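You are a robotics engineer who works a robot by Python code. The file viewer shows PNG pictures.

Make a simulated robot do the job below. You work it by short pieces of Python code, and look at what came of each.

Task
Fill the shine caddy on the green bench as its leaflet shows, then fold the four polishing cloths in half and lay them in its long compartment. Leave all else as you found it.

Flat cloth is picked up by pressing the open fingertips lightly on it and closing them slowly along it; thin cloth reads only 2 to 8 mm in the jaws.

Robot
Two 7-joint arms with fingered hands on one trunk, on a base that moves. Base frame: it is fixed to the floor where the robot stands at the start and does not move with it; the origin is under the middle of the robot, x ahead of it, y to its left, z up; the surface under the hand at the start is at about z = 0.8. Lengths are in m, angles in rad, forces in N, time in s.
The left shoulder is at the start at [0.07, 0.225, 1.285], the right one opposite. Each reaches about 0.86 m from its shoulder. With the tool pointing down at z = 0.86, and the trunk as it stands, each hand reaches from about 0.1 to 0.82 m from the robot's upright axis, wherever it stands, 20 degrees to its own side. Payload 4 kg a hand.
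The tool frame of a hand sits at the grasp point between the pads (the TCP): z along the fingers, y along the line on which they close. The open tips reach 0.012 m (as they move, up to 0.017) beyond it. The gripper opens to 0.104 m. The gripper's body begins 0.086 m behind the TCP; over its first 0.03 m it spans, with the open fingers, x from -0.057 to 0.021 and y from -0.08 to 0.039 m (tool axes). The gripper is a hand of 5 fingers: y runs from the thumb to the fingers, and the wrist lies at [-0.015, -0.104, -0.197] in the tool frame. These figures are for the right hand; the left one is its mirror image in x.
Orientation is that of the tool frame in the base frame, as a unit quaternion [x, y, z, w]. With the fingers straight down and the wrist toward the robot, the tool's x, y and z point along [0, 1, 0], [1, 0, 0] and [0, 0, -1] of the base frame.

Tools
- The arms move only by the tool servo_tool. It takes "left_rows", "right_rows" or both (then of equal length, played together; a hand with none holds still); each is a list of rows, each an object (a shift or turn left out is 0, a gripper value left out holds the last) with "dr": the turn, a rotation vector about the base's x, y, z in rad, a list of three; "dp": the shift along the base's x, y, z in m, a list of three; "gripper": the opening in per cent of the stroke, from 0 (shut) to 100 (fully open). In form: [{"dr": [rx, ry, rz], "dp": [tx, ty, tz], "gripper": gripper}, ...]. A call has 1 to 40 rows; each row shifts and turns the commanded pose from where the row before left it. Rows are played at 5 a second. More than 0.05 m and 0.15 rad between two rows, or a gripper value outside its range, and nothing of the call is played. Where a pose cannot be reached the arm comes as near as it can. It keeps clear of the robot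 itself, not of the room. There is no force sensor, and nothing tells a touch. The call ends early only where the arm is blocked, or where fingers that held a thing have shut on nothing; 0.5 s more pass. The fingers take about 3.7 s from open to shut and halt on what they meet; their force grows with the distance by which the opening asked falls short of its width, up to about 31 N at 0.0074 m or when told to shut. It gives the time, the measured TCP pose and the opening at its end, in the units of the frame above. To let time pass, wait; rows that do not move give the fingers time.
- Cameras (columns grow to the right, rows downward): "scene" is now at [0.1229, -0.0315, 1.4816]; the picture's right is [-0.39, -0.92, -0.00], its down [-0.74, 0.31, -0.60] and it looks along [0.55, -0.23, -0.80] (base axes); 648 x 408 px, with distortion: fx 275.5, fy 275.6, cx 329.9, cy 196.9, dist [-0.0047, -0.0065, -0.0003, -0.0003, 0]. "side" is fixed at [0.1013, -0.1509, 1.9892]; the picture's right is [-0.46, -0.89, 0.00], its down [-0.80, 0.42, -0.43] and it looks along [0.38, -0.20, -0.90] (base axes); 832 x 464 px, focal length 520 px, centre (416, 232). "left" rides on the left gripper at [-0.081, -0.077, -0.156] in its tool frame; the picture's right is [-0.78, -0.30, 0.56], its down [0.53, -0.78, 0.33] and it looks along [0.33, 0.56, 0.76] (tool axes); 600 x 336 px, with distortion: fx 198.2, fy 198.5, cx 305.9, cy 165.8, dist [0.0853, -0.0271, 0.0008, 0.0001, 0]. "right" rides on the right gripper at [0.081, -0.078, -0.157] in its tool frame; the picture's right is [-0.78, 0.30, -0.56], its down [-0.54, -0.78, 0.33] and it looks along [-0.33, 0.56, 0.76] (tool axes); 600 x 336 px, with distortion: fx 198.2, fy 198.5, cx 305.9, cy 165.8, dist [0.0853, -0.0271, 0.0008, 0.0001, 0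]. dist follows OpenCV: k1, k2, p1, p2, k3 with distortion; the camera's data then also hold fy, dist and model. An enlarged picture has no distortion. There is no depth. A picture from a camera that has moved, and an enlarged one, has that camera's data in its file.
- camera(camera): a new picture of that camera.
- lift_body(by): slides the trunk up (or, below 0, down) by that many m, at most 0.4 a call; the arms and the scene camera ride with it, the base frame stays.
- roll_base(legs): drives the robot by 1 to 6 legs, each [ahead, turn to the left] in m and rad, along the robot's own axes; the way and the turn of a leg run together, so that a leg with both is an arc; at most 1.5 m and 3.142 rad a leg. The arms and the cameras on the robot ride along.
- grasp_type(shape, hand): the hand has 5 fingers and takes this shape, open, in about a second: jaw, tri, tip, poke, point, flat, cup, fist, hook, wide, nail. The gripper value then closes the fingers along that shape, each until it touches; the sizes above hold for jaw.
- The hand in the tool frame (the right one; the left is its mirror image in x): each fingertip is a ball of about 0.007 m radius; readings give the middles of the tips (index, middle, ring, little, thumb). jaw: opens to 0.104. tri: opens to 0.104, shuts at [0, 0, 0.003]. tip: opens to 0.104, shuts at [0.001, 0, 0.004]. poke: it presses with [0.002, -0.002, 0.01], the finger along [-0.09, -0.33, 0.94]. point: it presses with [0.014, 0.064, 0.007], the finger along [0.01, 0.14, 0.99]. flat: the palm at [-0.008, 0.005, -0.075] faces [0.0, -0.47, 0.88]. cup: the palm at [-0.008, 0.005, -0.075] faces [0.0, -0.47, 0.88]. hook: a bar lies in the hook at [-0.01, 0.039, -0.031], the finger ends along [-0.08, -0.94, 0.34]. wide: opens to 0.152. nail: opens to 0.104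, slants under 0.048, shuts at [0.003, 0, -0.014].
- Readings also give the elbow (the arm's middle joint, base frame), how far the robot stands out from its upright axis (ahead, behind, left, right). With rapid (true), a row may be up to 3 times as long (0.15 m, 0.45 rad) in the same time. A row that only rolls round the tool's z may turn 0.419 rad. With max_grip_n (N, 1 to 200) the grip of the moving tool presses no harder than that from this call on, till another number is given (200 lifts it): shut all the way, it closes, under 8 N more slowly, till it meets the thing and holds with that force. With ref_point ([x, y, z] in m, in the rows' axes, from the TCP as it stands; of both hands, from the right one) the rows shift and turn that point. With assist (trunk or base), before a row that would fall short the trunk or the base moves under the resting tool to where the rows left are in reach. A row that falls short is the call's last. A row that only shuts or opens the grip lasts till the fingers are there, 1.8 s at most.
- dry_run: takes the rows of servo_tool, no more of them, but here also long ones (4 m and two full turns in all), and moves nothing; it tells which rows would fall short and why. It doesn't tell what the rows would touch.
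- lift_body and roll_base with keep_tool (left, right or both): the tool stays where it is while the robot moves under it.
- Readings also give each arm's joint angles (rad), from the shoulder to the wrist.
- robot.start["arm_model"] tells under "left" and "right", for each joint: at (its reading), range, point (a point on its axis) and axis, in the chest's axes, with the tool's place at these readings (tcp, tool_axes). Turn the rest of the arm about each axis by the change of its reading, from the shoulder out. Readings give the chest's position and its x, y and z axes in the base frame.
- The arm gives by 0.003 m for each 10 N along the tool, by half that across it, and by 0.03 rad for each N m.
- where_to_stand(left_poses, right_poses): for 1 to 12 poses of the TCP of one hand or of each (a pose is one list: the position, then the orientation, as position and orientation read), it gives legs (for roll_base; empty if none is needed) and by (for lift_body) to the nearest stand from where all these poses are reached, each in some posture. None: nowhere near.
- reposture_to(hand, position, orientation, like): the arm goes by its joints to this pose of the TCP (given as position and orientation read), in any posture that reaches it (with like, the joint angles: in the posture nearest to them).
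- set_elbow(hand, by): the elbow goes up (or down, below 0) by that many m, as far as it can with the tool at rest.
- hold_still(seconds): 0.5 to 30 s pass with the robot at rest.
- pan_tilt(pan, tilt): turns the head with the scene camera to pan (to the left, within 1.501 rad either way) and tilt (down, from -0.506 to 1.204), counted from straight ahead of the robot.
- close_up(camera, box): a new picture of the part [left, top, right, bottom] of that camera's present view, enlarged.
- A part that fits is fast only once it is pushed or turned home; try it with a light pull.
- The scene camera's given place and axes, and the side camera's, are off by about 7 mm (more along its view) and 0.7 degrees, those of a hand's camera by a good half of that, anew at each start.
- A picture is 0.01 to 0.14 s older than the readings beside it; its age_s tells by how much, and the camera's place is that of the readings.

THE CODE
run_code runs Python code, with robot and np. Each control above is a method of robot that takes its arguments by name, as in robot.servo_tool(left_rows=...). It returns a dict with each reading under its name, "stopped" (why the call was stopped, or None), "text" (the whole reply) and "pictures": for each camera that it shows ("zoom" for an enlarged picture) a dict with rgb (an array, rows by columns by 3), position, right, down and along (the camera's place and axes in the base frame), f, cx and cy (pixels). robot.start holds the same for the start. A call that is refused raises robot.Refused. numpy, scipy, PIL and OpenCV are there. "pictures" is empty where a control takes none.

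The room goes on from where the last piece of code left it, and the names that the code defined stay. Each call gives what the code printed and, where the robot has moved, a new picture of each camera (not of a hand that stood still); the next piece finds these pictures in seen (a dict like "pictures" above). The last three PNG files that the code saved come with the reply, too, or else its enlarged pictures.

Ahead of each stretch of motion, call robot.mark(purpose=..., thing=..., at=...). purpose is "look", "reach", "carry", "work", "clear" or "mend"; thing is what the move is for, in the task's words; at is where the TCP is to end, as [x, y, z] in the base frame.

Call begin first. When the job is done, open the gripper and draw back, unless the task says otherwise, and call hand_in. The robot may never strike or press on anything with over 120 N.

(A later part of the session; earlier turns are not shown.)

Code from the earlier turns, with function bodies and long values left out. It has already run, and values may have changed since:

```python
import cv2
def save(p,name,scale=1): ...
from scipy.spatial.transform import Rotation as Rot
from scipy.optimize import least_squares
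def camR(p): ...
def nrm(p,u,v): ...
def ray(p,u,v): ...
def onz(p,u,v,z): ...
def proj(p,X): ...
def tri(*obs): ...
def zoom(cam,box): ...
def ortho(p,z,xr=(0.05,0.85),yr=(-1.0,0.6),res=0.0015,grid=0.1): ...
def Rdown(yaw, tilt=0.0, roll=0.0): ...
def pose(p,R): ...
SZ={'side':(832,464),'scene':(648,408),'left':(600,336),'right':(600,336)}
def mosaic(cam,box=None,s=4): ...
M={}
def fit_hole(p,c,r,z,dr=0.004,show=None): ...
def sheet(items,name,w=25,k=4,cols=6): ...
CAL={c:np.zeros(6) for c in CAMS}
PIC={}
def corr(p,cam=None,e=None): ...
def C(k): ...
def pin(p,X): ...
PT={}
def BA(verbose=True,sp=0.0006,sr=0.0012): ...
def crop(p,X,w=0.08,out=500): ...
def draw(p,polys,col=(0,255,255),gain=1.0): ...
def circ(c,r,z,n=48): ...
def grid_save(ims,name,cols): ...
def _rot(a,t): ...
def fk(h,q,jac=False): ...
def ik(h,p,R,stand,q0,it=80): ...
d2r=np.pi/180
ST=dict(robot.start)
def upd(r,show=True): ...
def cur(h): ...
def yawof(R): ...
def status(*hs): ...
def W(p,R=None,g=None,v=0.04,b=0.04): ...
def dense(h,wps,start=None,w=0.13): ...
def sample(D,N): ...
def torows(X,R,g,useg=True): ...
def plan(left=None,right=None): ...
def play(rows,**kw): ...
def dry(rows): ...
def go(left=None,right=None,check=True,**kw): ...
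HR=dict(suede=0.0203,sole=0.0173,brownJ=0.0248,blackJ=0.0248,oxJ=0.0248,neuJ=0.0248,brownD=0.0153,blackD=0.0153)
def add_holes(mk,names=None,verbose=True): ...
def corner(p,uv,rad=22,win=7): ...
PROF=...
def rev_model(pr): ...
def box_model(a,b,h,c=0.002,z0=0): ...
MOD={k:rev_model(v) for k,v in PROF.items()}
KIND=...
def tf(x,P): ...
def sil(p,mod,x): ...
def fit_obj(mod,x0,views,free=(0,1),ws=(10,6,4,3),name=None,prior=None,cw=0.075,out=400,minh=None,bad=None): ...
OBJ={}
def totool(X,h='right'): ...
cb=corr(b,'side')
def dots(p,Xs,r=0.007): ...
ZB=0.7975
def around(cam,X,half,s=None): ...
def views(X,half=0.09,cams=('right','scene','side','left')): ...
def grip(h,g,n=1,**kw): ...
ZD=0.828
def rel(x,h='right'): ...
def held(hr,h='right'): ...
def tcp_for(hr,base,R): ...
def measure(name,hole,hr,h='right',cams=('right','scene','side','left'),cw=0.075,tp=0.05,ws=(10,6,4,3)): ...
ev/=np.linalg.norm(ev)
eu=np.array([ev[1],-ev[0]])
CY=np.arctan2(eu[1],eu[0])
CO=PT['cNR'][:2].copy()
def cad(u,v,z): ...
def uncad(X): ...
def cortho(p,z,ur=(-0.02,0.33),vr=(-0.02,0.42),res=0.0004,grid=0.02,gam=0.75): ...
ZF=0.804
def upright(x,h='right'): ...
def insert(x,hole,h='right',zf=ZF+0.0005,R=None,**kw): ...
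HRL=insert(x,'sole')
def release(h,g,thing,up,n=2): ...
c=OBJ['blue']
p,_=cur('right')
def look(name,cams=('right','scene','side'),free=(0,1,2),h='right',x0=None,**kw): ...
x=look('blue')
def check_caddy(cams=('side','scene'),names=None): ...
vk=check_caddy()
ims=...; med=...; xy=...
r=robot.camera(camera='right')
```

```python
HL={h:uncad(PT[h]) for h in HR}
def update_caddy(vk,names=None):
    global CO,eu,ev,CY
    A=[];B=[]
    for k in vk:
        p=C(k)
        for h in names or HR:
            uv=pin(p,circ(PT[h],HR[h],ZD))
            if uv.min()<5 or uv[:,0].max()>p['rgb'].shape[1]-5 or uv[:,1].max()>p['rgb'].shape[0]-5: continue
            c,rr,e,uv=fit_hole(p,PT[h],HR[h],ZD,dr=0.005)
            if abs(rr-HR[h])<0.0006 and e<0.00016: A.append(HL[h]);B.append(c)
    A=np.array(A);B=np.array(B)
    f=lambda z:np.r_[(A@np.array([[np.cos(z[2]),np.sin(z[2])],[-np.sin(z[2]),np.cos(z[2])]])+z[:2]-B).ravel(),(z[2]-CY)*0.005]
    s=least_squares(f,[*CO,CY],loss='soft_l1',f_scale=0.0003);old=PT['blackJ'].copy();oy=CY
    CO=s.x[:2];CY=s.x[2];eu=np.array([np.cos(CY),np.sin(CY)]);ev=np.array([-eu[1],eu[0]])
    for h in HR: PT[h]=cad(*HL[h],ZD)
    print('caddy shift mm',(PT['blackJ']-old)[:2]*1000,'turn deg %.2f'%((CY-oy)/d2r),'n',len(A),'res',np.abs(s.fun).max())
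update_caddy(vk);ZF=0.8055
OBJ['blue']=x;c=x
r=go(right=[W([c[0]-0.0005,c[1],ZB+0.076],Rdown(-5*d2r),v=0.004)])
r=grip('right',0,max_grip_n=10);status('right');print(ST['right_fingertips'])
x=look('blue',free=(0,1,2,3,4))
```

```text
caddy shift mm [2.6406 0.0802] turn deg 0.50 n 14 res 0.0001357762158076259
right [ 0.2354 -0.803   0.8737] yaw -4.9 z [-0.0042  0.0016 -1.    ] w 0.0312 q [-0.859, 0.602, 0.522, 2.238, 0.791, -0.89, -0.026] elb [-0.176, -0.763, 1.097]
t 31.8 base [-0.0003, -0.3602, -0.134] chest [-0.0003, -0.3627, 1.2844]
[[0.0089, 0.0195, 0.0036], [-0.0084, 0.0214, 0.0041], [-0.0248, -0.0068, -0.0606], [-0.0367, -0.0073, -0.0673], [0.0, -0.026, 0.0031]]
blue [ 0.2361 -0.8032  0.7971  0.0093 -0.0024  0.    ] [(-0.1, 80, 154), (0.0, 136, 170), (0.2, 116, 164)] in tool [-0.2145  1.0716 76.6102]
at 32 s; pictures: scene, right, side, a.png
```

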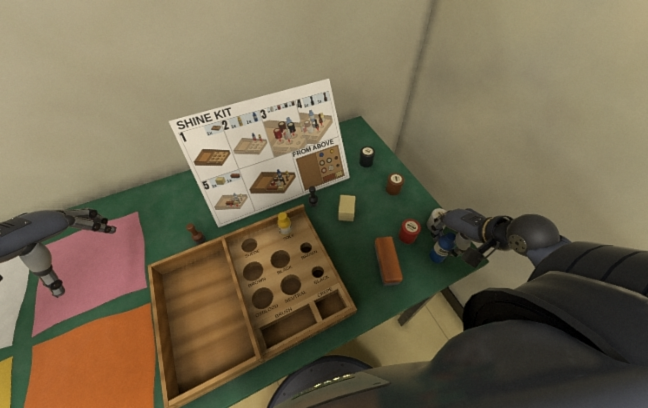

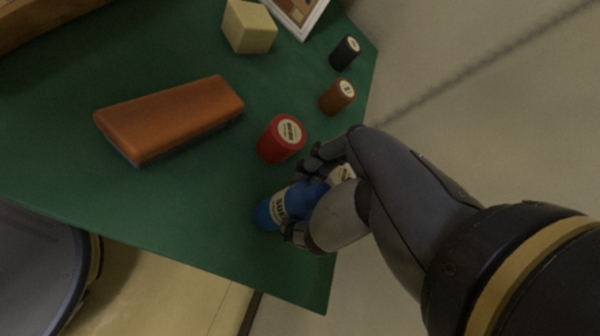

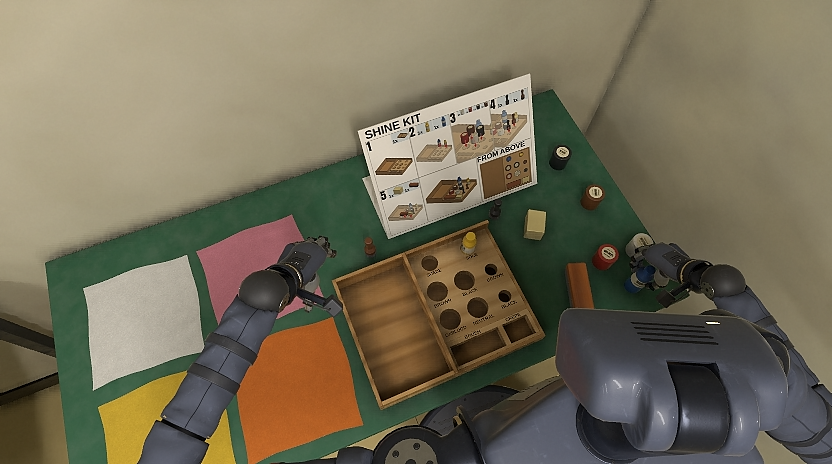

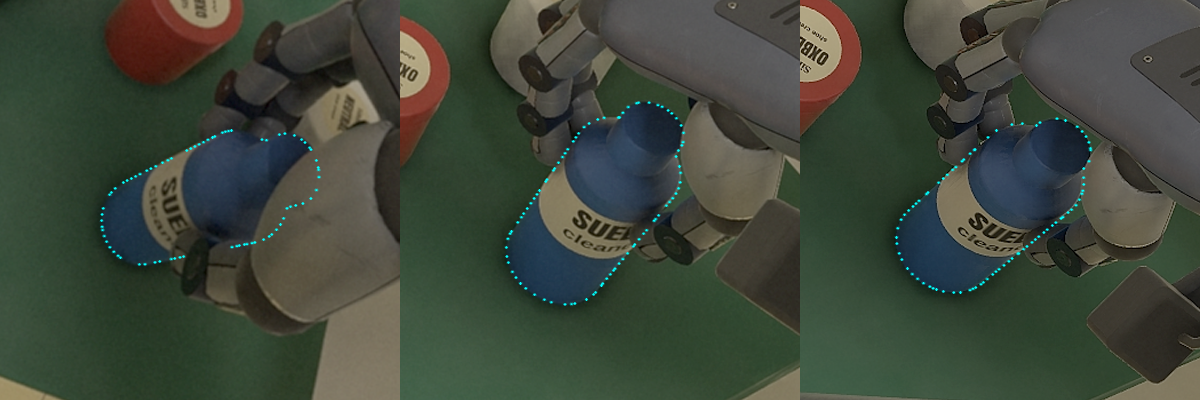

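```python
HRL=rel(x);hp=PT['suede'];R1=Rdown(0)
tgt=tcp_for(HRL,[hp[0],hp[1],ZD+0.008],R1);p,_=cur('right')
robot.mark(purpose='carry',thing='blue suede cleaner bottle',at=[float(tgt[0]),float(tgt[1]),0.882])
r=go(right=[W([p[0],p[1],0.95],v=0.03,b=0.03),W([0.40,-0.46,0.955],R1,b=0.1),W([tgt[0],tgt[1],0.945],b=0.02),W(tgt,v=0.015)])
status('right')
x,vk=measure('blue','suede',HRL)
```

```text
Traceback (most recent call last):
  File "code32", line 4, in <module>
    r=go(right=[W([p[0],p[1],0.95],v=0.03,b=0.03),W([0.40,-0.46,0.955],R1,b=0.1),W([tgt[0],tgt[1],0.945],b=0.02),W(tgt,v=0.015)])
  File "code17", line 60, in go
    if not t.startswith('every row'): raise Exception(t)
                                      ^^^^^^^^^^^^^^^^^^
Exception: right hand would fall short: row 6, 7, 8, 9, 10, 11 (row 6: joint 4 at its end (1 is at the shoulder); short by 0.026 m and 0.0 rad; another posture of the arm reaches the last pose; with assist the robot looks for a place from which the rows are in reach)
right fingertips at the last pose, as now bent (base frame): [[0.519, -0.381, 0.909], [0.521, -0.399, 0.909], [0.492, -0.415, 0.974], [0.492, -0.426, 0.98], [0.474, -0.39, 0.91]]
at 32 s; pictures: scene, side
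```

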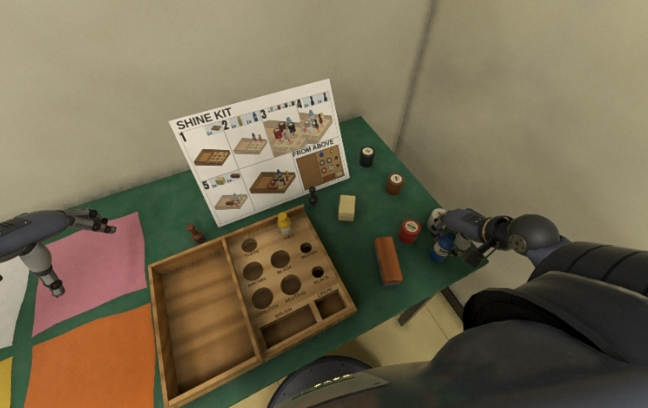

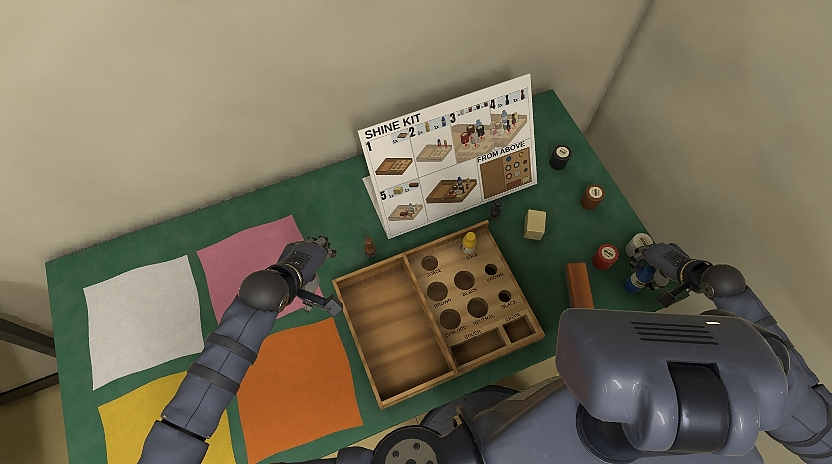

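```python
import os
def quiet_dry(rows): return dry(rows)
r=go(right=[W([p[0],p[1],0.948],v=0.03,b=0.02),W([0.37,-0.71,0.95],b=0.1),W([0.41,-0.45,0.95],R1,b=0.08),W([tgt[0],tgt[1],0.94],b=0.02),W(tgt,v=0.015)])
status('right')
x,vk=measure('blue','suede',HRL)
```

```text
right [ 0.5001 -0.3901  0.9127] yaw -0.1 z [ 0.0014  0.0014 -1.    ] w 0.0288 q [0.485, 0.063, -0.883, 1.758, -0.031, -1.546, 0.775] elb [0.202, -0.622, 0.999]
t 36.0 base [-0.0003, -0.3602, -0.134] chest [-0.0001, -0.3622, 1.2848]
['right12', 'scene12', 'side12', 'left12'] obj [ 0.5005 -0.3898  0.8366  0.0257  0.0032  0.0849] moved in hand [-0.7985  0.3675  0.4651] [(-0.5, 75, 159), (-0.5, 39, 156), (0.2, 56, 129), (0.0, 131, 175)]
base off hole mm [-0.5202  0.6674  8.5563] tilt deg [ 0.2455 -1.4605]
at 36 s; pictures: scene, right, side, a.png
```

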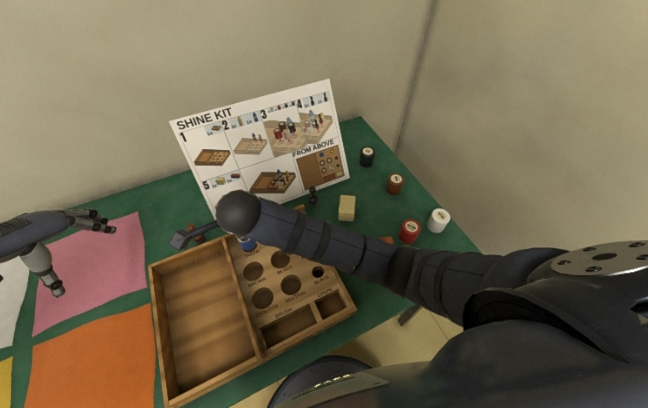

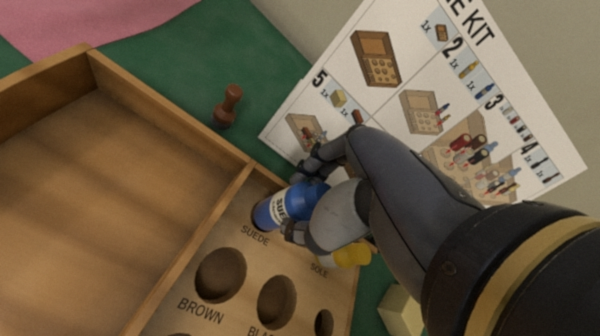

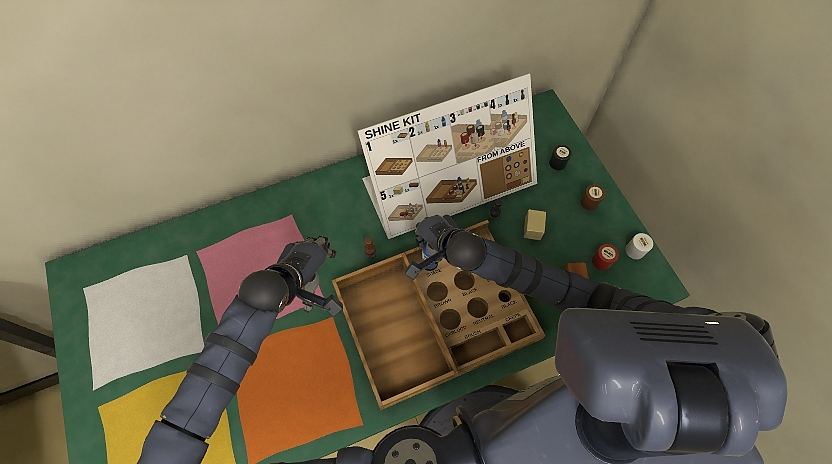

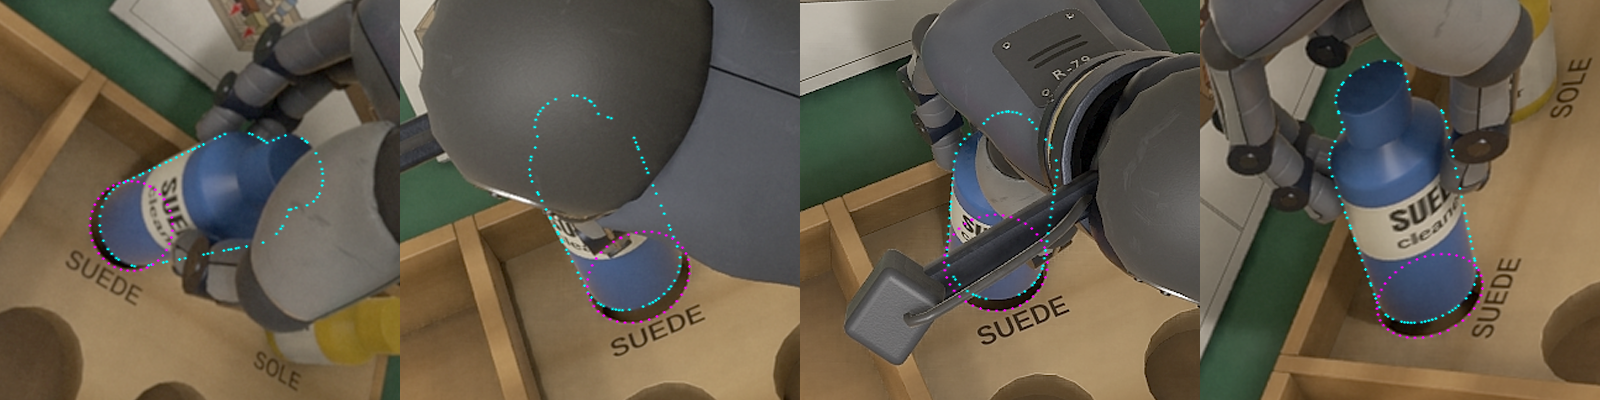

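```python
HRL=insert(x,'suede',zf=ZF+0.0005);status('right');print(ST['right_fingertips'])
x,vk=measure('blue','suede',HRL)
```

```text
right [ 0.4997 -0.389   0.8819] yaw -0.2 z [ 0.0056 -0.0226 -0.9997] w 0.0288 q [0.456, 0.065, -0.913, 1.693, -0.075, -1.473, 0.794] elb [0.193, -0.621, 0.994]
t 37.7 base [-0.0003, -0.3602, -0.134] chest [-0.0001, -0.3624, 1.2848]
[[0.0084, 0.0199, 0.0043], [-0.0084, 0.0214, 0.0041], [-0.0254, -0.0052, -0.0654], [-0.0364, -0.0056, -0.071], [-0.0008, -0.0247, 0.0031]]
['right13', 'scene13', 'side13', 'left13'] obj [ 0.4995 -0.3894  0.8069  0.0074  0.0038  0.0835] moved in hand [-0.9358  1.1711  1.092 ] [(-0.7, 46, 162), (0.2, 18, 155), (0.0, 36, 121), (-0.1, 86, 167)]
base off hole mm [ -1.5352   1.1069 -21.1337] tilt deg [ 0.2349 -0.4157]
at 38 s; pictures: scene, right, side, a.png
```

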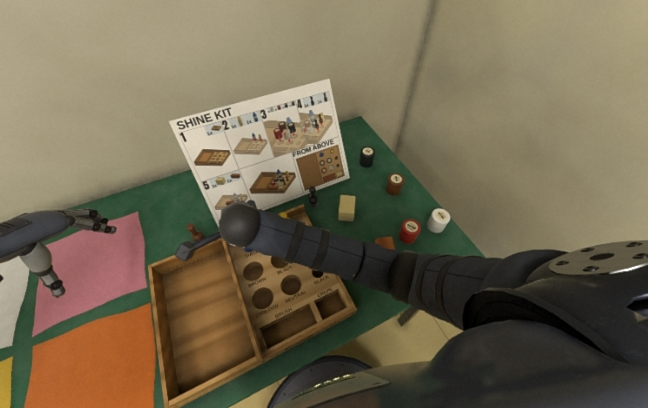

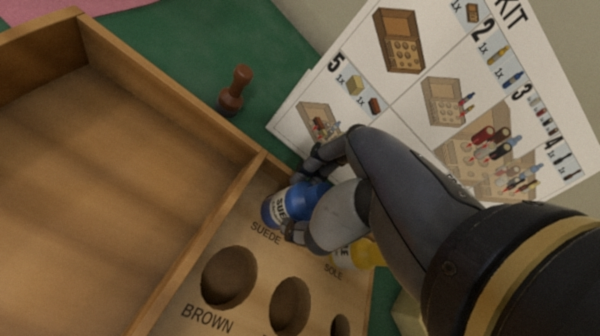

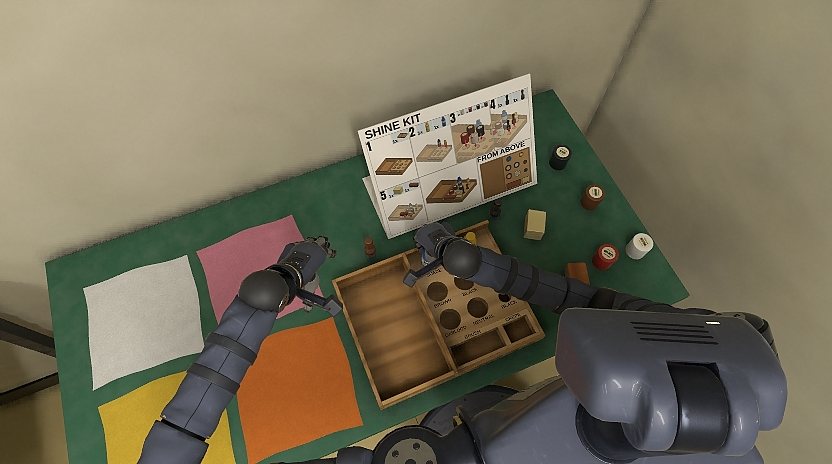

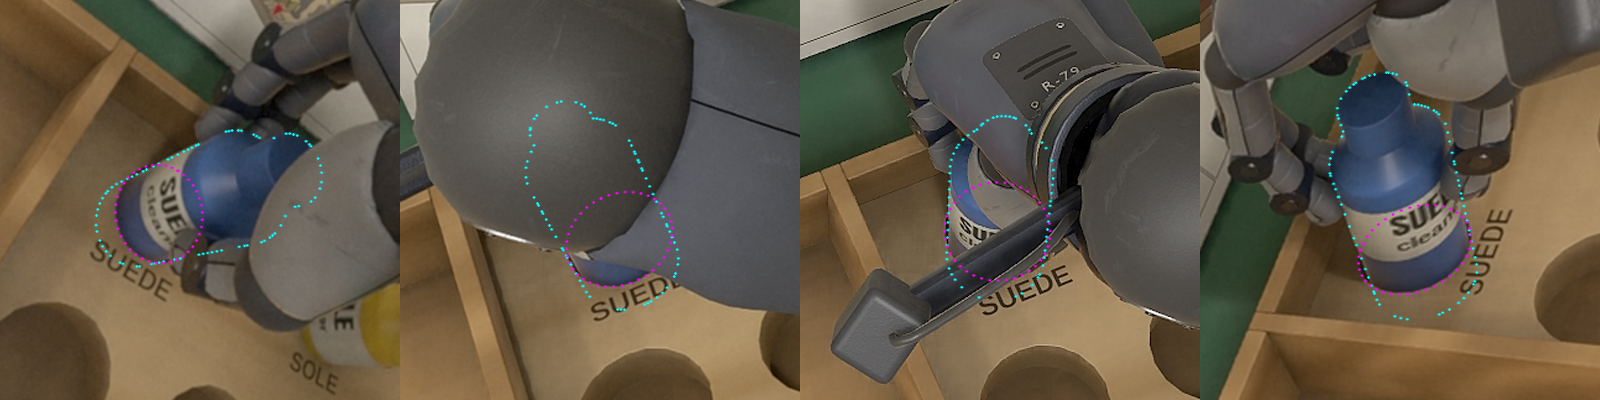

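```python
def onplane_tool(p,u,v,x,pose_):
    o,d=ray(p,u,v);P,R=pose_;o=R.inv().apply(o-P);d=R.inv().apply(d);return o+d*(x-o[0])/d[0]
v=crop(C('left13'),tf(held(HRL),np.array([[0,0,0.1085/2]]))[0],0.075,400)
for n,uv,xx in [('iPIP',(45,160),0.017),('iDIP',(92,196),0.016),('tIP',(283,158),0.009)]: print(n,onplane_tool(v,*uv,xx,cur('right')))
P3=(np.array([0.3963,-0.642,1.0001]),Rot.from_quat([0.699,0.715,0,-0.001]))
for n,uv,xx in [('iPIP',(151,163),0.017),('iDIP',(127,174),0.016),('mPIP',(166,104),-0.002),('mDIP',(147,131),-0.002)]: print(n,onplane_tool(cb,*uv,xx,P3))
z=around('left',cur('right')[0]+[0,0,0.03],0.09);z=corr(z,'left')
# view rectified onto the tool's x=0.017 and x=-0.002 planes
def toolview(p,xx,h='right',res=0.0003):
    P,R=cur(h);ys=np.arange(0.08,-0.08,-res);zs=np.arange(-0.11,0.04,res);Zg,Yg=np.meshgrid(zs,ys,indexing='ij')
    X=R.apply(np.stack([np.full(Zg.size,xx),Yg.ravel(),Zg.ravel()],1))+P;uv=pin(p,X).reshape(Zg.shape+(2,)).astype(np.float32)
    im=cv2.remap(p['rgb'],uv[...,0],uv[...,1],cv2.INTER_CUBIC);im=(255*(im/255.)**0.6).astype(np.uint8)
    for g in np.arange(-0.1,0.04,0.02): r_=int((g+0.11)/res);im[r_,::5]=(0,255,255);cv2.putText(im,'%d'%round(g*1000),(2,r_),0,0.4,(255,255,255),1)
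    for g in np.arange(-0.06,0.08,0.02): c_=int((0.08-g)/res);im[::5,c_]=(0,255,255);cv2.putText(im,'%d'%round(g*1000),(c_,12),0,0.4,(255,255,255),1)
    return im
grid_save([toolview(z,0.009),toolview(z,-0.01)],'a.png',2)
```

```text
iPIP [ 0.017   0.0383 -0.032 ]
iDIP [ 0.016   0.0282 -0.0082]
tIP [ 0.009  -0.0334 -0.0145]
iPIP [ 0.017   0.0482 -0.0319]
iDIP [ 0.016   0.0574 -0.0068]
mPIP [-0.002   0.0667 -0.0357]
mDIP [-0.002   0.0697 -0.0086]
Traceback (most recent call last):
  File "code35", line 16, in <module>
    grid_save([toolview(z,0.009),toolview(z,-0.01)],'a.png',2)
               ~~~~~~~~^^^^^^^^^
  File "code35", line 13, in toolview
    for g in np.arange(-0.1,0.04,0.02): r_=int((g+0.11)/res);im[r_,::5]=(0,255,255);cv2.putText(im,'%d'%round(g*1000),(2,r_),0,0.4,(255,255,255),1)
                                                             ~~^^^^^^^^
IndexError: index 500 is out of bounds for axis 0 with size 500
at 38 s; pictures: 294_zoom.png
```

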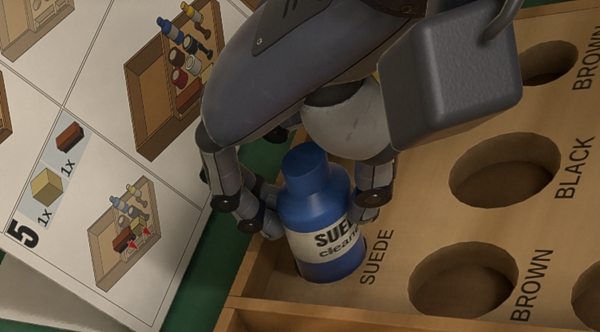

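```python
RJ=Rdown(-40*d2r,0,10*d2r)
q=ST['right_joint angles'];stand=(0,-0.3625,-0.133,1.285)
for P_ in [(0.472,-0.844,0.843),(0.43,-0.373,0.90),(0.43,-0.373,0.85),(0.358,-0.368,0.85)]:
    q,e,mg,_=ik('right',P_,RJ,stand,q);print(q,e,mg)
p,Rp=cur('right')
release('right',50,'blue suede cleaner bottle',0.95);print(ST['right_gripper_width'],cur('right')[0]-p)
c=OBJ['brown'];HJ=0.046
robot.mark(purpose='reach',thing='brown shoe cream jar',at=[float(c[0]),float(c[1]),ZB+HJ])
r=go(right=[W([p[0],p[1],0.965],v=0.03,b=0.03),W([c[0],c[1],0.94],RJ,g=70,b=0.05),W([c[0],c[1],ZB+HJ],v=0.025)])
status('right');print(ST['right_fingertips'])
x=look('brown')
```

```text
[ 0.1144  0.8336 -0.2944  1.6549  0.4016 -0.9919  1.0221] 9.484051572774278e-17 0.8583231005271352
[ 0.1281 -0.1773 -0.8415  1.8298 -0.6405 -1.7243  1.2688] 2.1325250086707923e-16 0.22415431273234504
[ 0.1215 -0.1171 -0.8725  1.723  -0.6006 -1.6181  1.39  ] 3.1799621455305037e-16 0.2843256570478642
[-0.1267 -0.1282 -0.8967  1.8821 -0.793  -1.5935  1.3436] 4.55784607803977e-16 0.27325607509614835
0.0518 [0.0001 0.     0.0002]
right [ 0.4719 -0.8446  0.8434] yaw -39.8 z [ 0.1103  0.1309 -0.9852] w 0.0732 q [0.082, 0.73, -0.164, 1.656, 0.372, -1.035, 0.89] elb [0.05, -0.816, 1.039]
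t 43.7 base [-0.0003, -0.3602, -0.134] chest [-0.0004, -0.3625, 1.2846]
[[0.0085, 0.0435, 0.0049], [-0.0085, 0.0432, 0.0036], [-0.0246, -0.0064, -0.055], [-0.0362, -0.0097, -0.0618], [0.0, -0.0436, 0.0025]]
brown [ 0.4724 -0.8453  0.7974  0.      0.      0.    ] [(-0.3, 56, 122), (-0.5, 64, 135), (-0.6, 45, 136)] in tool [-8.1088  0.7541 45.2627]
at 44 s; pictures: scene, right, side, a.png
```

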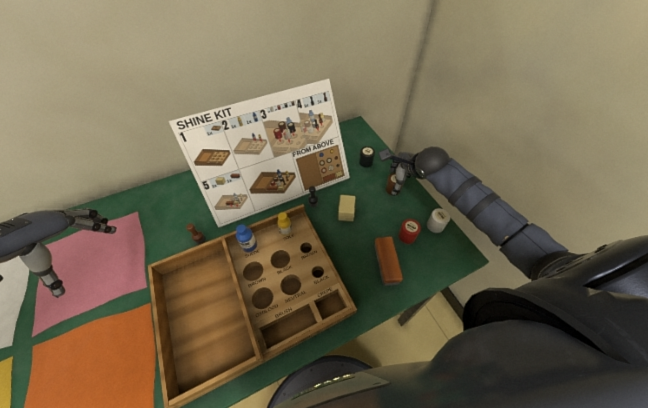

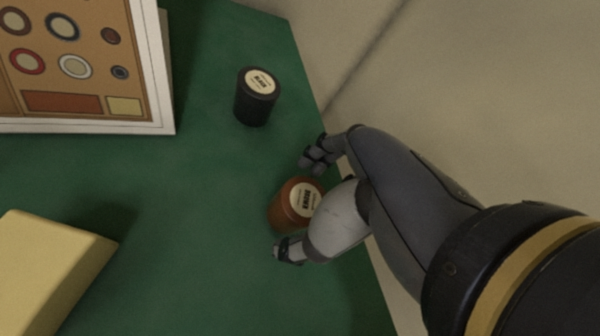

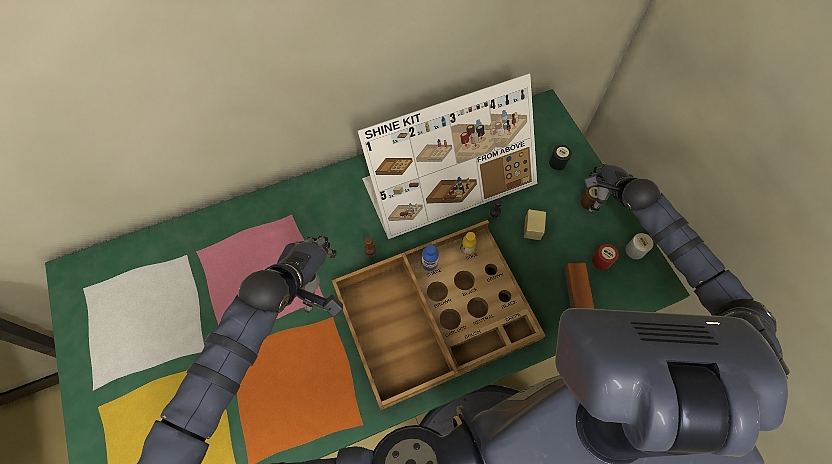

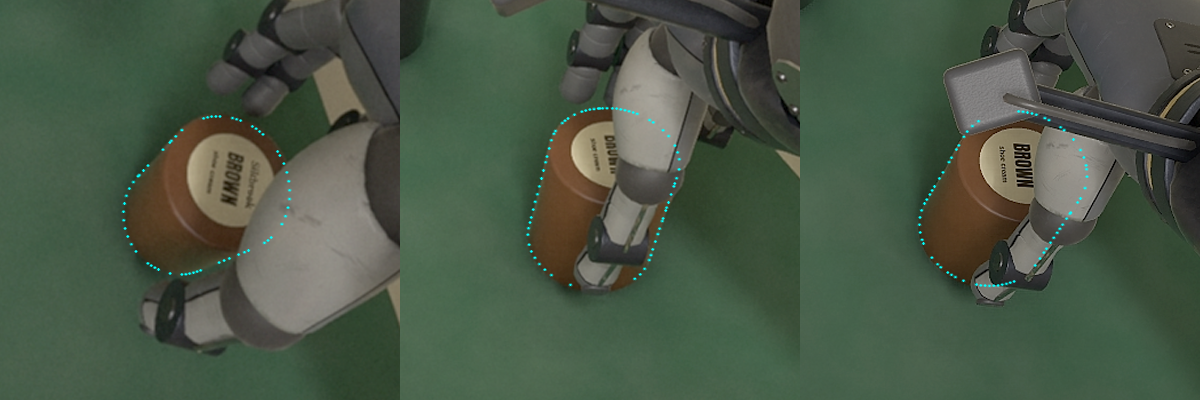

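```python
OBJ['brown']=x
vk=views(cad(0.17,0.11,ZD),0.17,('side','scene'));update_caddy(vk,['brownJ','blackJ','oxJ','neuJ','brownD','blackD'])
for n,h in (('blue','suede'),('yellow','sole')):
    OBJ[n],ims,med=fit_obj(MOD[n],[*PT[h][:2],0.806,0,0,0],[C(k) for k in vk+views([*PT[h][:2],0.86],0.1,('left',))],free=(0,1,2,3,4),minh=0.83);print(n,OBJ[n],(OBJ[n][:2]-PT[h][:2])*1000)
r=grip('right',0,max_grip_n=10);status('right');print(ST['right_fingertips'])
x=look('brown',free=(0,1,2,3,4))
```

```text
caddy shift mm [-0.0016  0.0628] turn deg 0.01 n 12 res 0.00010317593887299026
blue [ 0.5012 -0.3908  0.8067 -0.0018 -0.0102  0.    ] [ 0.2489 -0.3858]
yellow [ 0.4919 -0.4902  0.807   0.0077  0.0055  0.    ] [-1.9092 -0.0665]
right [ 0.4724 -0.8446  0.8437] yaw -39.8 z [ 0.1103  0.1309 -0.9852] w 0.0394 q [0.082, 0.73, -0.164, 1.656, 0.372, -1.037, 0.89] elb [0.05, -0.816, 1.039]
t 46.0 base [-0.0003, -0.3602, -0.134] chest [-0.0001, -0.3626, 1.2847]
[[0.0089, 0.0241, 0.0033], [-0.0097, 0.0252, 0.0039], [-0.025, -0.007, -0.0606], [-0.0361, -0.0061, -0.067], [0.0003, -0.032, 0.0032]]
brown [ 0.4712 -0.8446  0.7948  0.0438  0.0423  0.    ] [(-0.0, 65, 126), (-0.4, 80, 134), (-0.0, 76, 132)] in tool [-9.1247 -0.979  48.0216]
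at 46 s; pictures: scene, right, side, a.png
```

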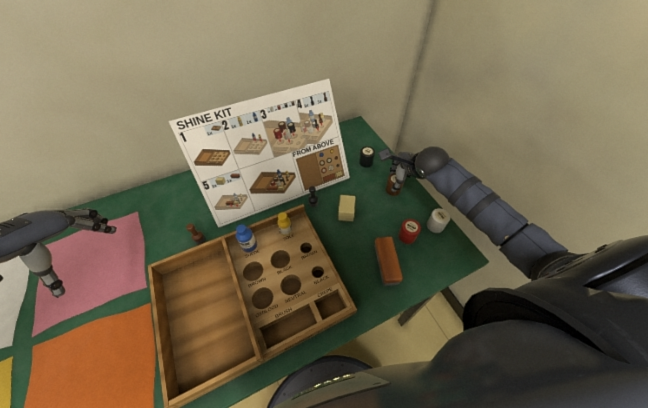

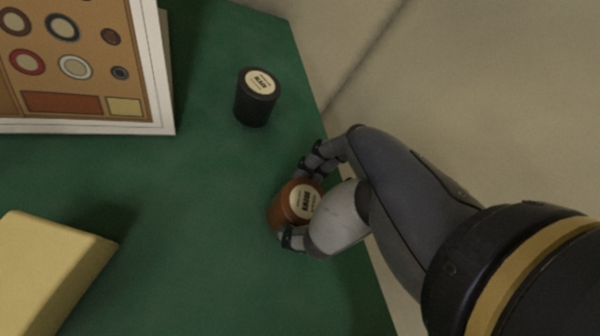

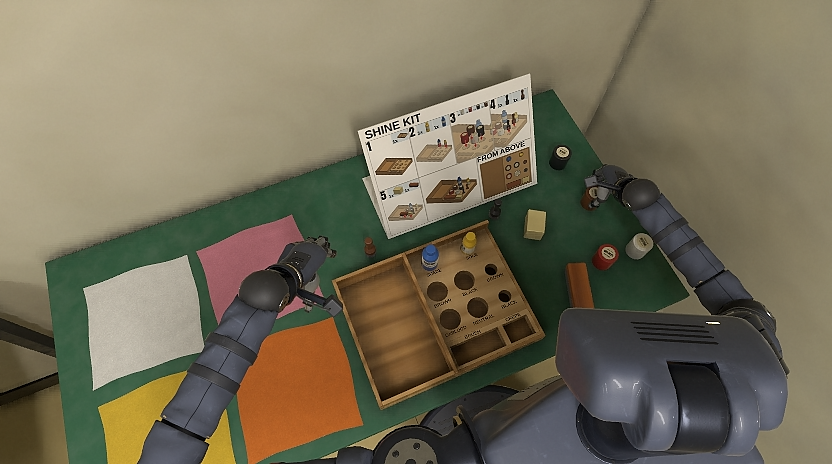

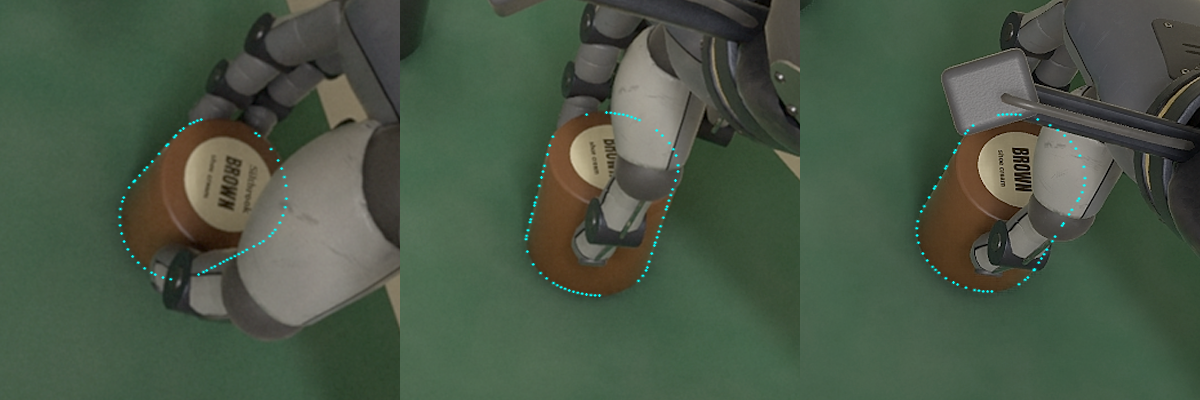

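```python
_sil0=sil
def sil(p,mod,x):
    S,uv,N=_sil0(p,mod,x)
    for Cc in mod.get('marks',[]):
        q=pin(p,tf(x,Cc));t=np.roll(q,-1,0)-np.roll(q,1,0);n=np.stack([t[:,1],-t[:,0]],1);n/=np.linalg.norm(n,axis=1)[:,None]
        if ((q-q.mean(0))*n).sum()<0:n=-n
        S=np.vstack([S,Cc]);uv=np.vstack([uv,q]);N=np.vstack([N,n])
    return S,uv,N
def rev_model(pr):
    parts=[];S=[]
    for (r1,h1),(r2,h2) in zip(pr[:-1],pr[1:]):
        parts.append(np.vstack([circ((0,0),r1,h1,180),circ((0,0),r2,h2,180)]))
        n=max(2,int(np.hypot(r2-r1,h2-h1)/0.0015))
        for t in np.linspace(0,1,n): S.append(circ((0,0),r1+(r2-r1)*t,h1+(h2-h1)*t,180)[:-1])
    return dict(parts=parts,S=np.vstack(S),H=pr[-1][1],prof=pr)
vv=[C(k) for k in ['side1','scene1','scene2','right2']]
for R_,H_,rl in [(0.0233,0.053,0.0163),(0.0233,0.0525,0.0163),(0.0233,0.052,0.0163),(0.0233,0.053,0.0167)]:
    m_=rev_model([(R_-0.0012,0),(R_,0.0012),(R_,H_-0.0012),(R_-0.0012,H_)]);m_['marks']=[circ((0,0),rl,H_,70)[:-1]]
    y,ims,med=fit_obj(m_,OBJ['red'],vv,free=(0,1,2));print(R_,H_,rl,y[:3],med)
grid_save(ims,'b.png',4)
```

```text
0.0233 0.053 0.0163 [ 0.3221 -0.7746  0.7984] [(-0.7, 118, 214), (-0.7, 117, 247), (-0.7, 131, 223), (-0.5, 114, 221)]
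0.0233 0.0525 0.0163 [ 0.3221 -0.7744  0.799 ] [(-0.9, 105, 217), (-0.8, 118, 245), (-1.0, 117, 226), (-0.5, 104, 222)]
0.0233 0.052 0.0163 [ 0.3221 -0.7741  0.7998] [(-1.0, 78, 217), (-0.8, 110, 251), (-1.0, 98, 224), (-0.6, 99, 222)]
0.0233 0.053 0.0167 [ 0.322  -0.7748  0.7982] [(-0.4, 101, 223), (-0.4, 124, 249), (-0.7, 74, 217), (-0.2, 90, 223)]
at 46 s; pictures: b.png
```

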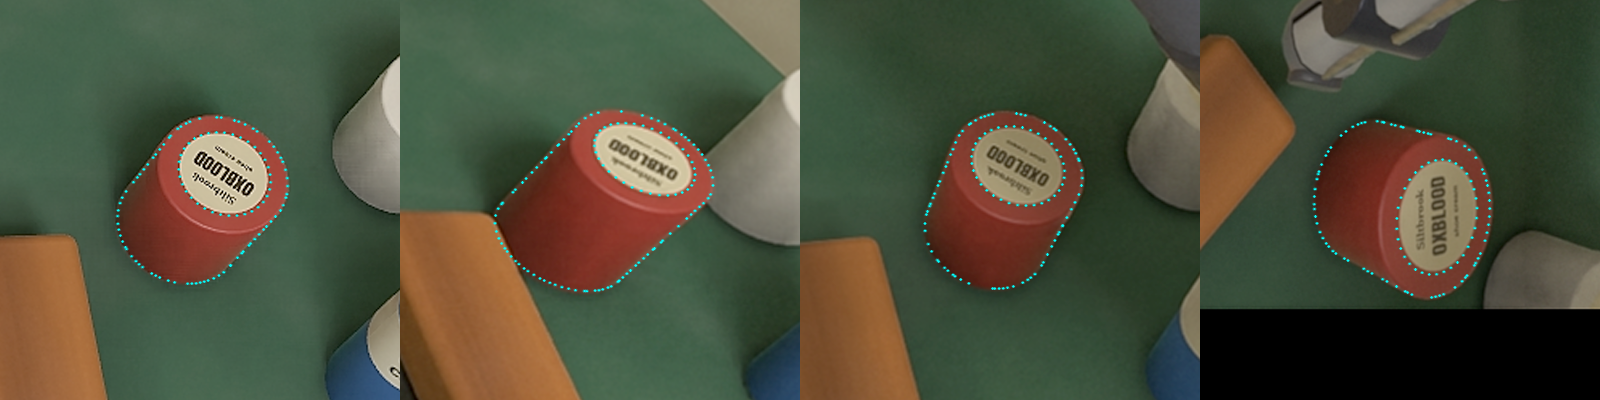

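```python
R_,H_=0.0232,0.0533
MOD['jar']=rev_model([(R_-0.001,0),(R_,0.001),(R_,H_-0.0012),(R_-0.0012,H_)]);MOD['jar']['marks']=[circ((0,0),0.016,H_+0.0002,70)[:-1]]
for k in ('yellow','blue','daub'): MOD[k]=rev_model(PROF[k])
x0=OBJ['brown'].copy();x0[2]=ZB
x=look('brown',free=(0,1,3,4),x0=x0)
HRL=rel(x);hp=PT['brownJ']
tgt=tcp_for(HRL,[hp[0],hp[1],ZD+0.008],RJ);p,_=cur('right')
robot.mark(purpose='carry',thing='brown shoe cream jar',at=[float(tgt[0]),float(tgt[1]),0.852])
rows=plan(right=[W([p[0],p[1],0.915],v=0.03,b=0.03),W([0.385,-0.56,0.92],b=0.1),W([0.385,-0.40,0.915],b=0.04),W([tgt[0],tgt[1],0.90],v=0.02,b=0.015),W(tgt,v=0.01)])
print(dry(rows),len(rows['right_rows']))
```

```text
brown [ 0.4706 -0.8433  0.7975  0.0163  0.0182  0.    ] [(-0.5, 68, 210), (-0.2, 117, 228), (-0.2, 89, 222)] in tool [-8.1028 -2.2861 45.4819]
every row is in reach
right fingertips at the last pose, as now bent (base frame): [[0.456, -0.382, 0.88], [0.447, -0.397, 0.877], [0.404, -0.396, 0.938], [0.396, -0.405, 0.942], [0.408, -0.353, 0.88]] 20
at 46 s; pictures: scene, side, a.png
```

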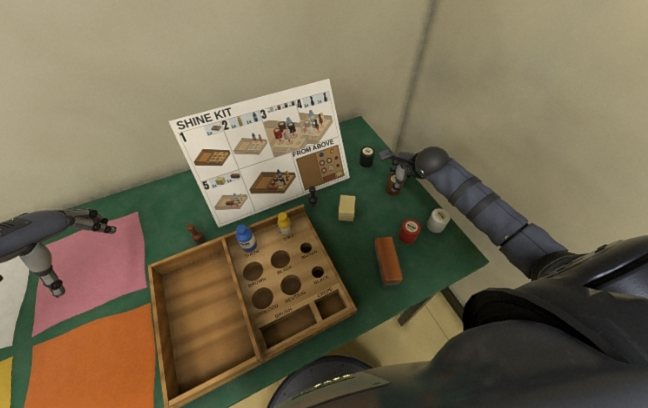

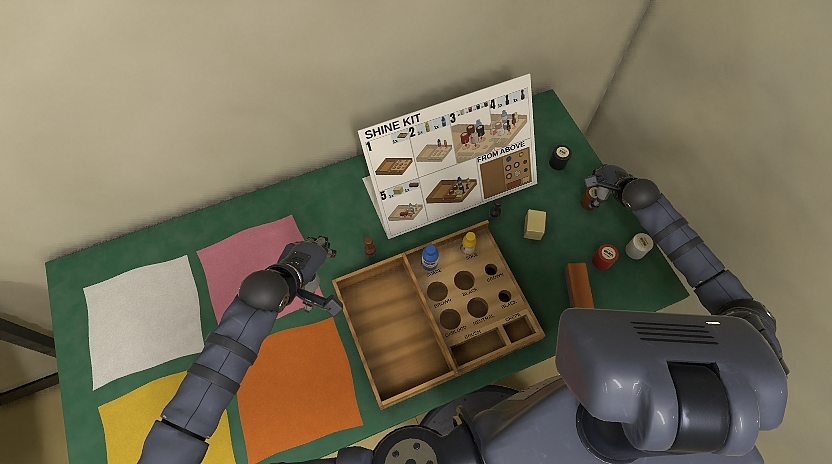

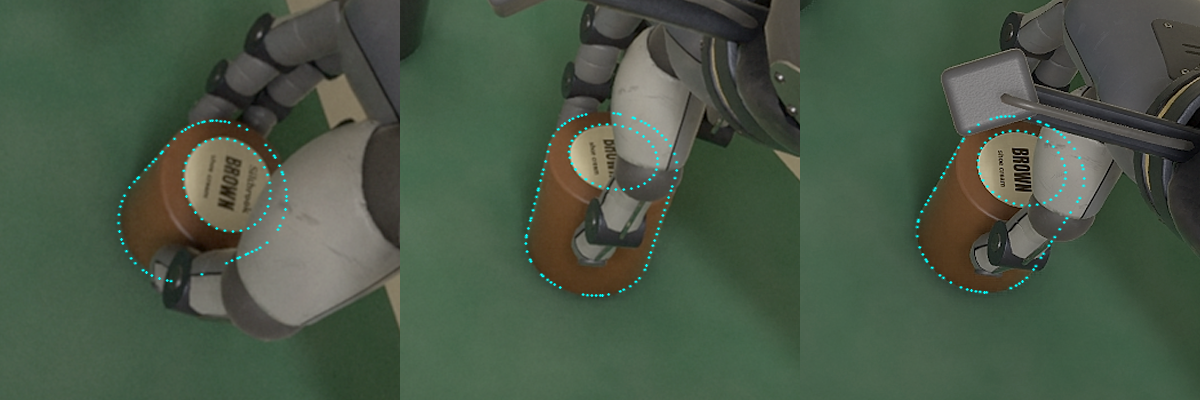

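```python
r=play(rows);status('right');print(ST['right_fingertips'])
x,vk=measure('brown','brownJ',HRL)
```

```text
right [ 0.4325 -0.3735  0.882 ] yaw -39.8 z [ 0.1085  0.1301 -0.9855] w 0.0391 q [0.318, -0.019, -1.033, 1.787, -0.398, -1.805, 1.522] elb [0.154, -0.587, 0.975]
t 50.4 base [-0.0003, -0.3602, -0.134] chest [-0.0001, -0.3625, 1.285]
[[0.0085, 0.0232, 0.0042], [-0.0094, 0.0247, 0.0033], [-0.0248, -0.005, -0.0648], [-0.0371, -0.0062, -0.07], [0.0008, -0.032, 0.0031]]
['right20', 'scene20', 'side20', 'left20'] obj [ 0.4304 -0.3714  0.8373  0.013   0.0085  0.    ] moved in hand [-0.1921  0.8315  1.4697] [(-0.4, 69, 210), (-0.2, 25, 209), (0.1, 47, 199), (-0.1, 101, 229)]
base off hole mm [0.4164 1.8213 9.272 ] tilt deg [ 0.4873 -0.7456]
at 50 s; pictures: scene, right, side, a.png
```

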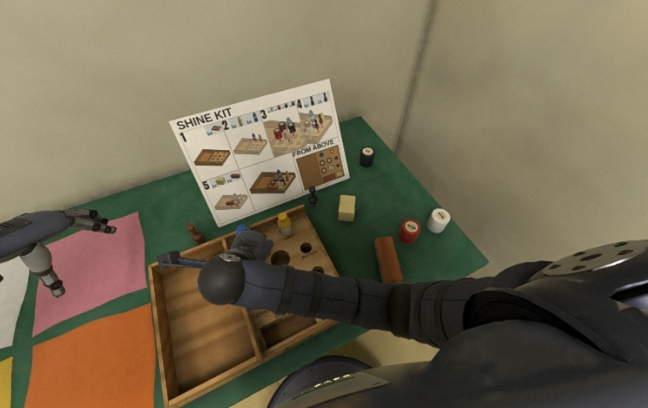

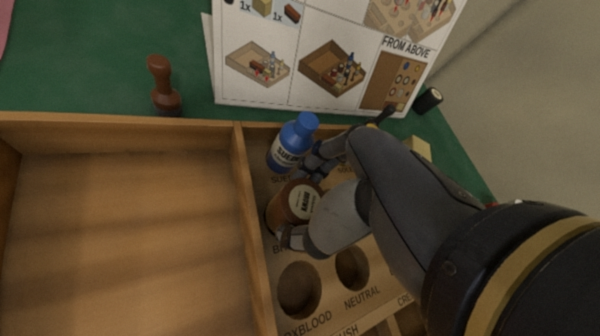

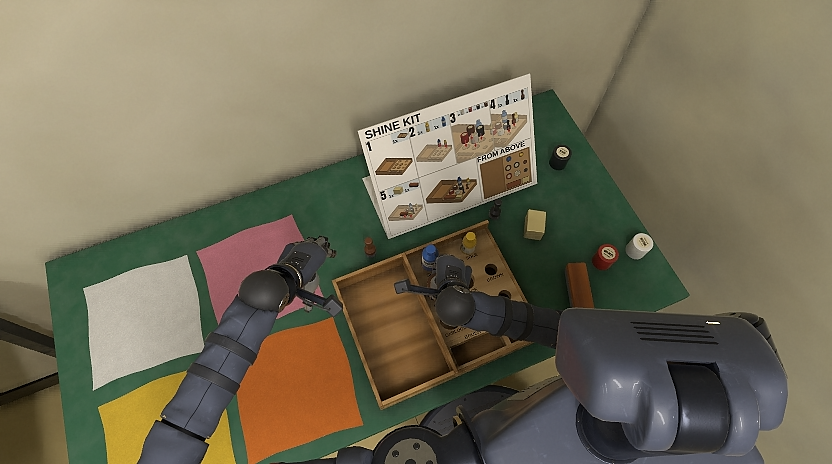

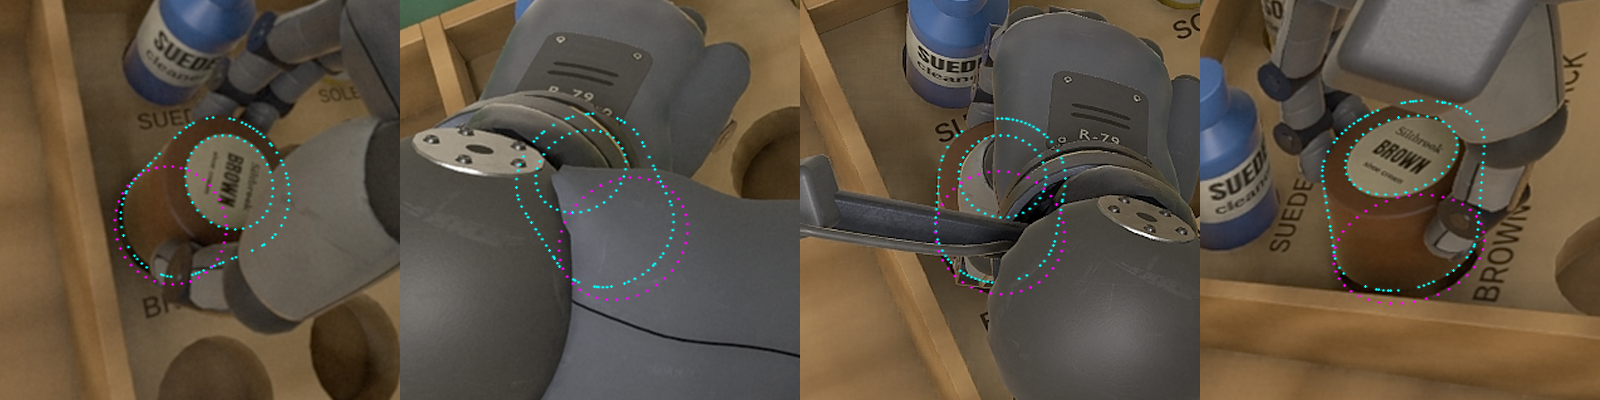

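```python
def hole_check(cam,names):
    o=[]
    for h in names:
        z=around(cam,PT[h],0.045)
        if z is None: continue
        p=corr(z,cam);c,rr,e,uv=fit_hole(p,PT[h],HR[h],ZD,dr=0.004)
        if abs(rr-HR[h])<0.0006 and e<0.00018: o.append((c-PT[h][:2]));print(cam,h,np.round((c-PT[h][:2])*1000,2))
    return np.mean(o,0) if o else None
hole_check('right',['oxJ','neuJ']);hole_check('left',['oxJ','neuJ','blackJ'])
x,vk=measure('brown','brownJ',HRL,cams=('right','left'),cw=0.055)
```

```text
right oxJ [ 0.33 -1.33]
right neuJ [ 0.18 -1.66]
left oxJ [-0.11 -0.57]
left neuJ [-0.05 -0.53]
['right21', 'left21'] obj [ 0.431  -0.3727  0.8356  0.0041  0.0036  0.    ] moved in hand [ 0.4539 -0.4293 -0.1714] [(-0.5, 92, 257), (-0.1, 107, 278)]
base off hole mm [1.0624 0.5605 7.631 ] tilt deg [ 0.2074 -0.2349]
at 50 s; pictures: a.png
```

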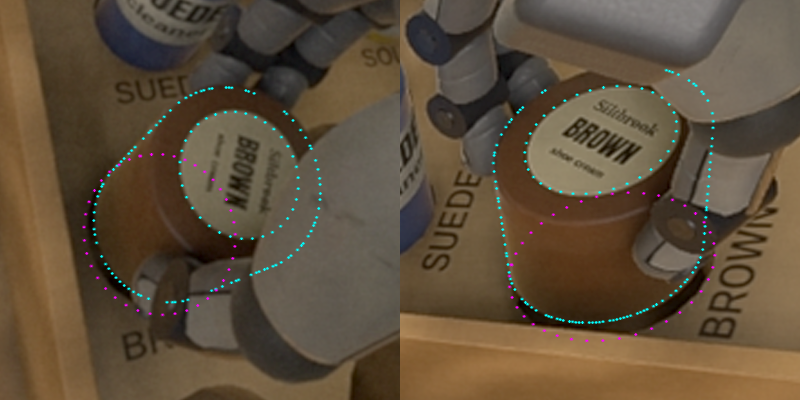

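```python
FREE=['brownJ','blackJ','oxJ','neuJ','brownD','blackD']
def anchor(cam,names=None,verbose=True):
    O=[]
    p0=corr(robot.camera(camera=cam)['pictures'][cam],cam)
    for h in names or FREE:
        uv=proj(p0,circ(PT[h],HR[h],ZD));W_,H_=SZ[cam]
        if ((PT[h]-p0['position'])@p0['along'])<0.08 or np.mean((uv[:,0]>2)&(uv[:,0]<W_-2)&(uv[:,1]>2)&(uv[:,1]<H_-2))<0.9: continue
        z=around(cam,PT[h],0.05)
        if z is None: continue
        c,rr,e,uv=fit_hole(corr(z,cam),PT[h],HR[h],ZD,dr=0.004)
        if abs(rr-HR[h]+0.0001)<0.0005 and e<0.00016: O.append((z,h,uv,c))
    if not O: return np.zeros(6)
    def f(e):
        r=[e[:3]/0.0008,e[3:]/0.0015]
        for z,h,uv,c in O: r.append((onz(corr(z,cam,CAL[cam]+e),*uv,ZD)-PT[h])[:2]/0.00015)
        return np.concatenate(r)
    s=least_squares(f,np.zeros(6),x_scale=0.001,loss='soft_l1',f_scale=2)
    if verbose: print(cam,[(h,np.round((c-PT[h][:2])*1000,1).tolist()) for z,h,uv,c in O],'e',s.x*1000)
    return s.x
def measure(name,hole,hr,h='right',cams=('right','left'),cw=0.06,tp=0.05,ws=(10,6,4,3),anc=True,free=(0,1,2,3,4),**kw):
    x0=held(hr,h);mod=MOD[KIND[name]]
    vk=views(tf(x0,np.array([[0,0,mod['H']*0.4]]))[0],max(0.085,cw*1.3),cams)
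    if anc:
        for k in vk: PIC[k]=anchor(M[k]['cam'],[f for f in FREE if f!=hole])
    x,ims,med=fit_obj(mod,x0,[C(k) for k in vk],free=free,prior=[.003,.003,.001]+[tp]*3,cw=cw,ws=ws,**kw)
    ctr=tf(x0,np.array([[0,0,mod['H']/2]]))[0]
    if hole in PT:
        rim=circ(PT[hole],HR[hole],ZD,40) if hole in HR else RIM[hole]()
        for i,k in enumerate(vk):
            v=crop(C(k),ctr,cw,400)
            for a in pin(v,rim): cv2.circle(ims[i],tuple(np.round(a*8).astype(int)),6,(255,0,255),-1,cv2.LINE_AA,3)
    print(vk,'obj',x,'moved in hand',(x-x0)[:3]*1000,med)
    if hole: print('base off hole mm',(x[:3]-PT[hole])*1000,'tilt deg',Rot.from_rotvec(x[3:]).apply([0,0,1])[:2]/d2r)
    grid_save(ims,'a.png',len(ims));return x,vk
x,vk=measure('brown','brownJ',HRL)
```

```text
right [('oxJ', [0.3, -1.3]), ('neuJ', [0.2, -1.6])] e [-0.847   0.7112 -0.0571 -0.4395 -0.9246  0.148 ]
left [('oxJ', [-0.1, -0.6]), ('neuJ', [-0.0, -0.6])] e [-0.0839  0.2863  0.0618 -0.1805 -0.0868  0.3339]
['right22', 'left22'] obj [ 0.4306 -0.3713  0.8372 -0.0045 -0.0027  0.    ] moved in hand [0.0417 0.9682 1.4058] [(0.0, 141, 240), (-0.2, 125, 256)]
base off hole mm [0.6502 1.958  9.2081] tilt deg [-0.1558  0.2558]
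at 50 s; pictures: a.png
```

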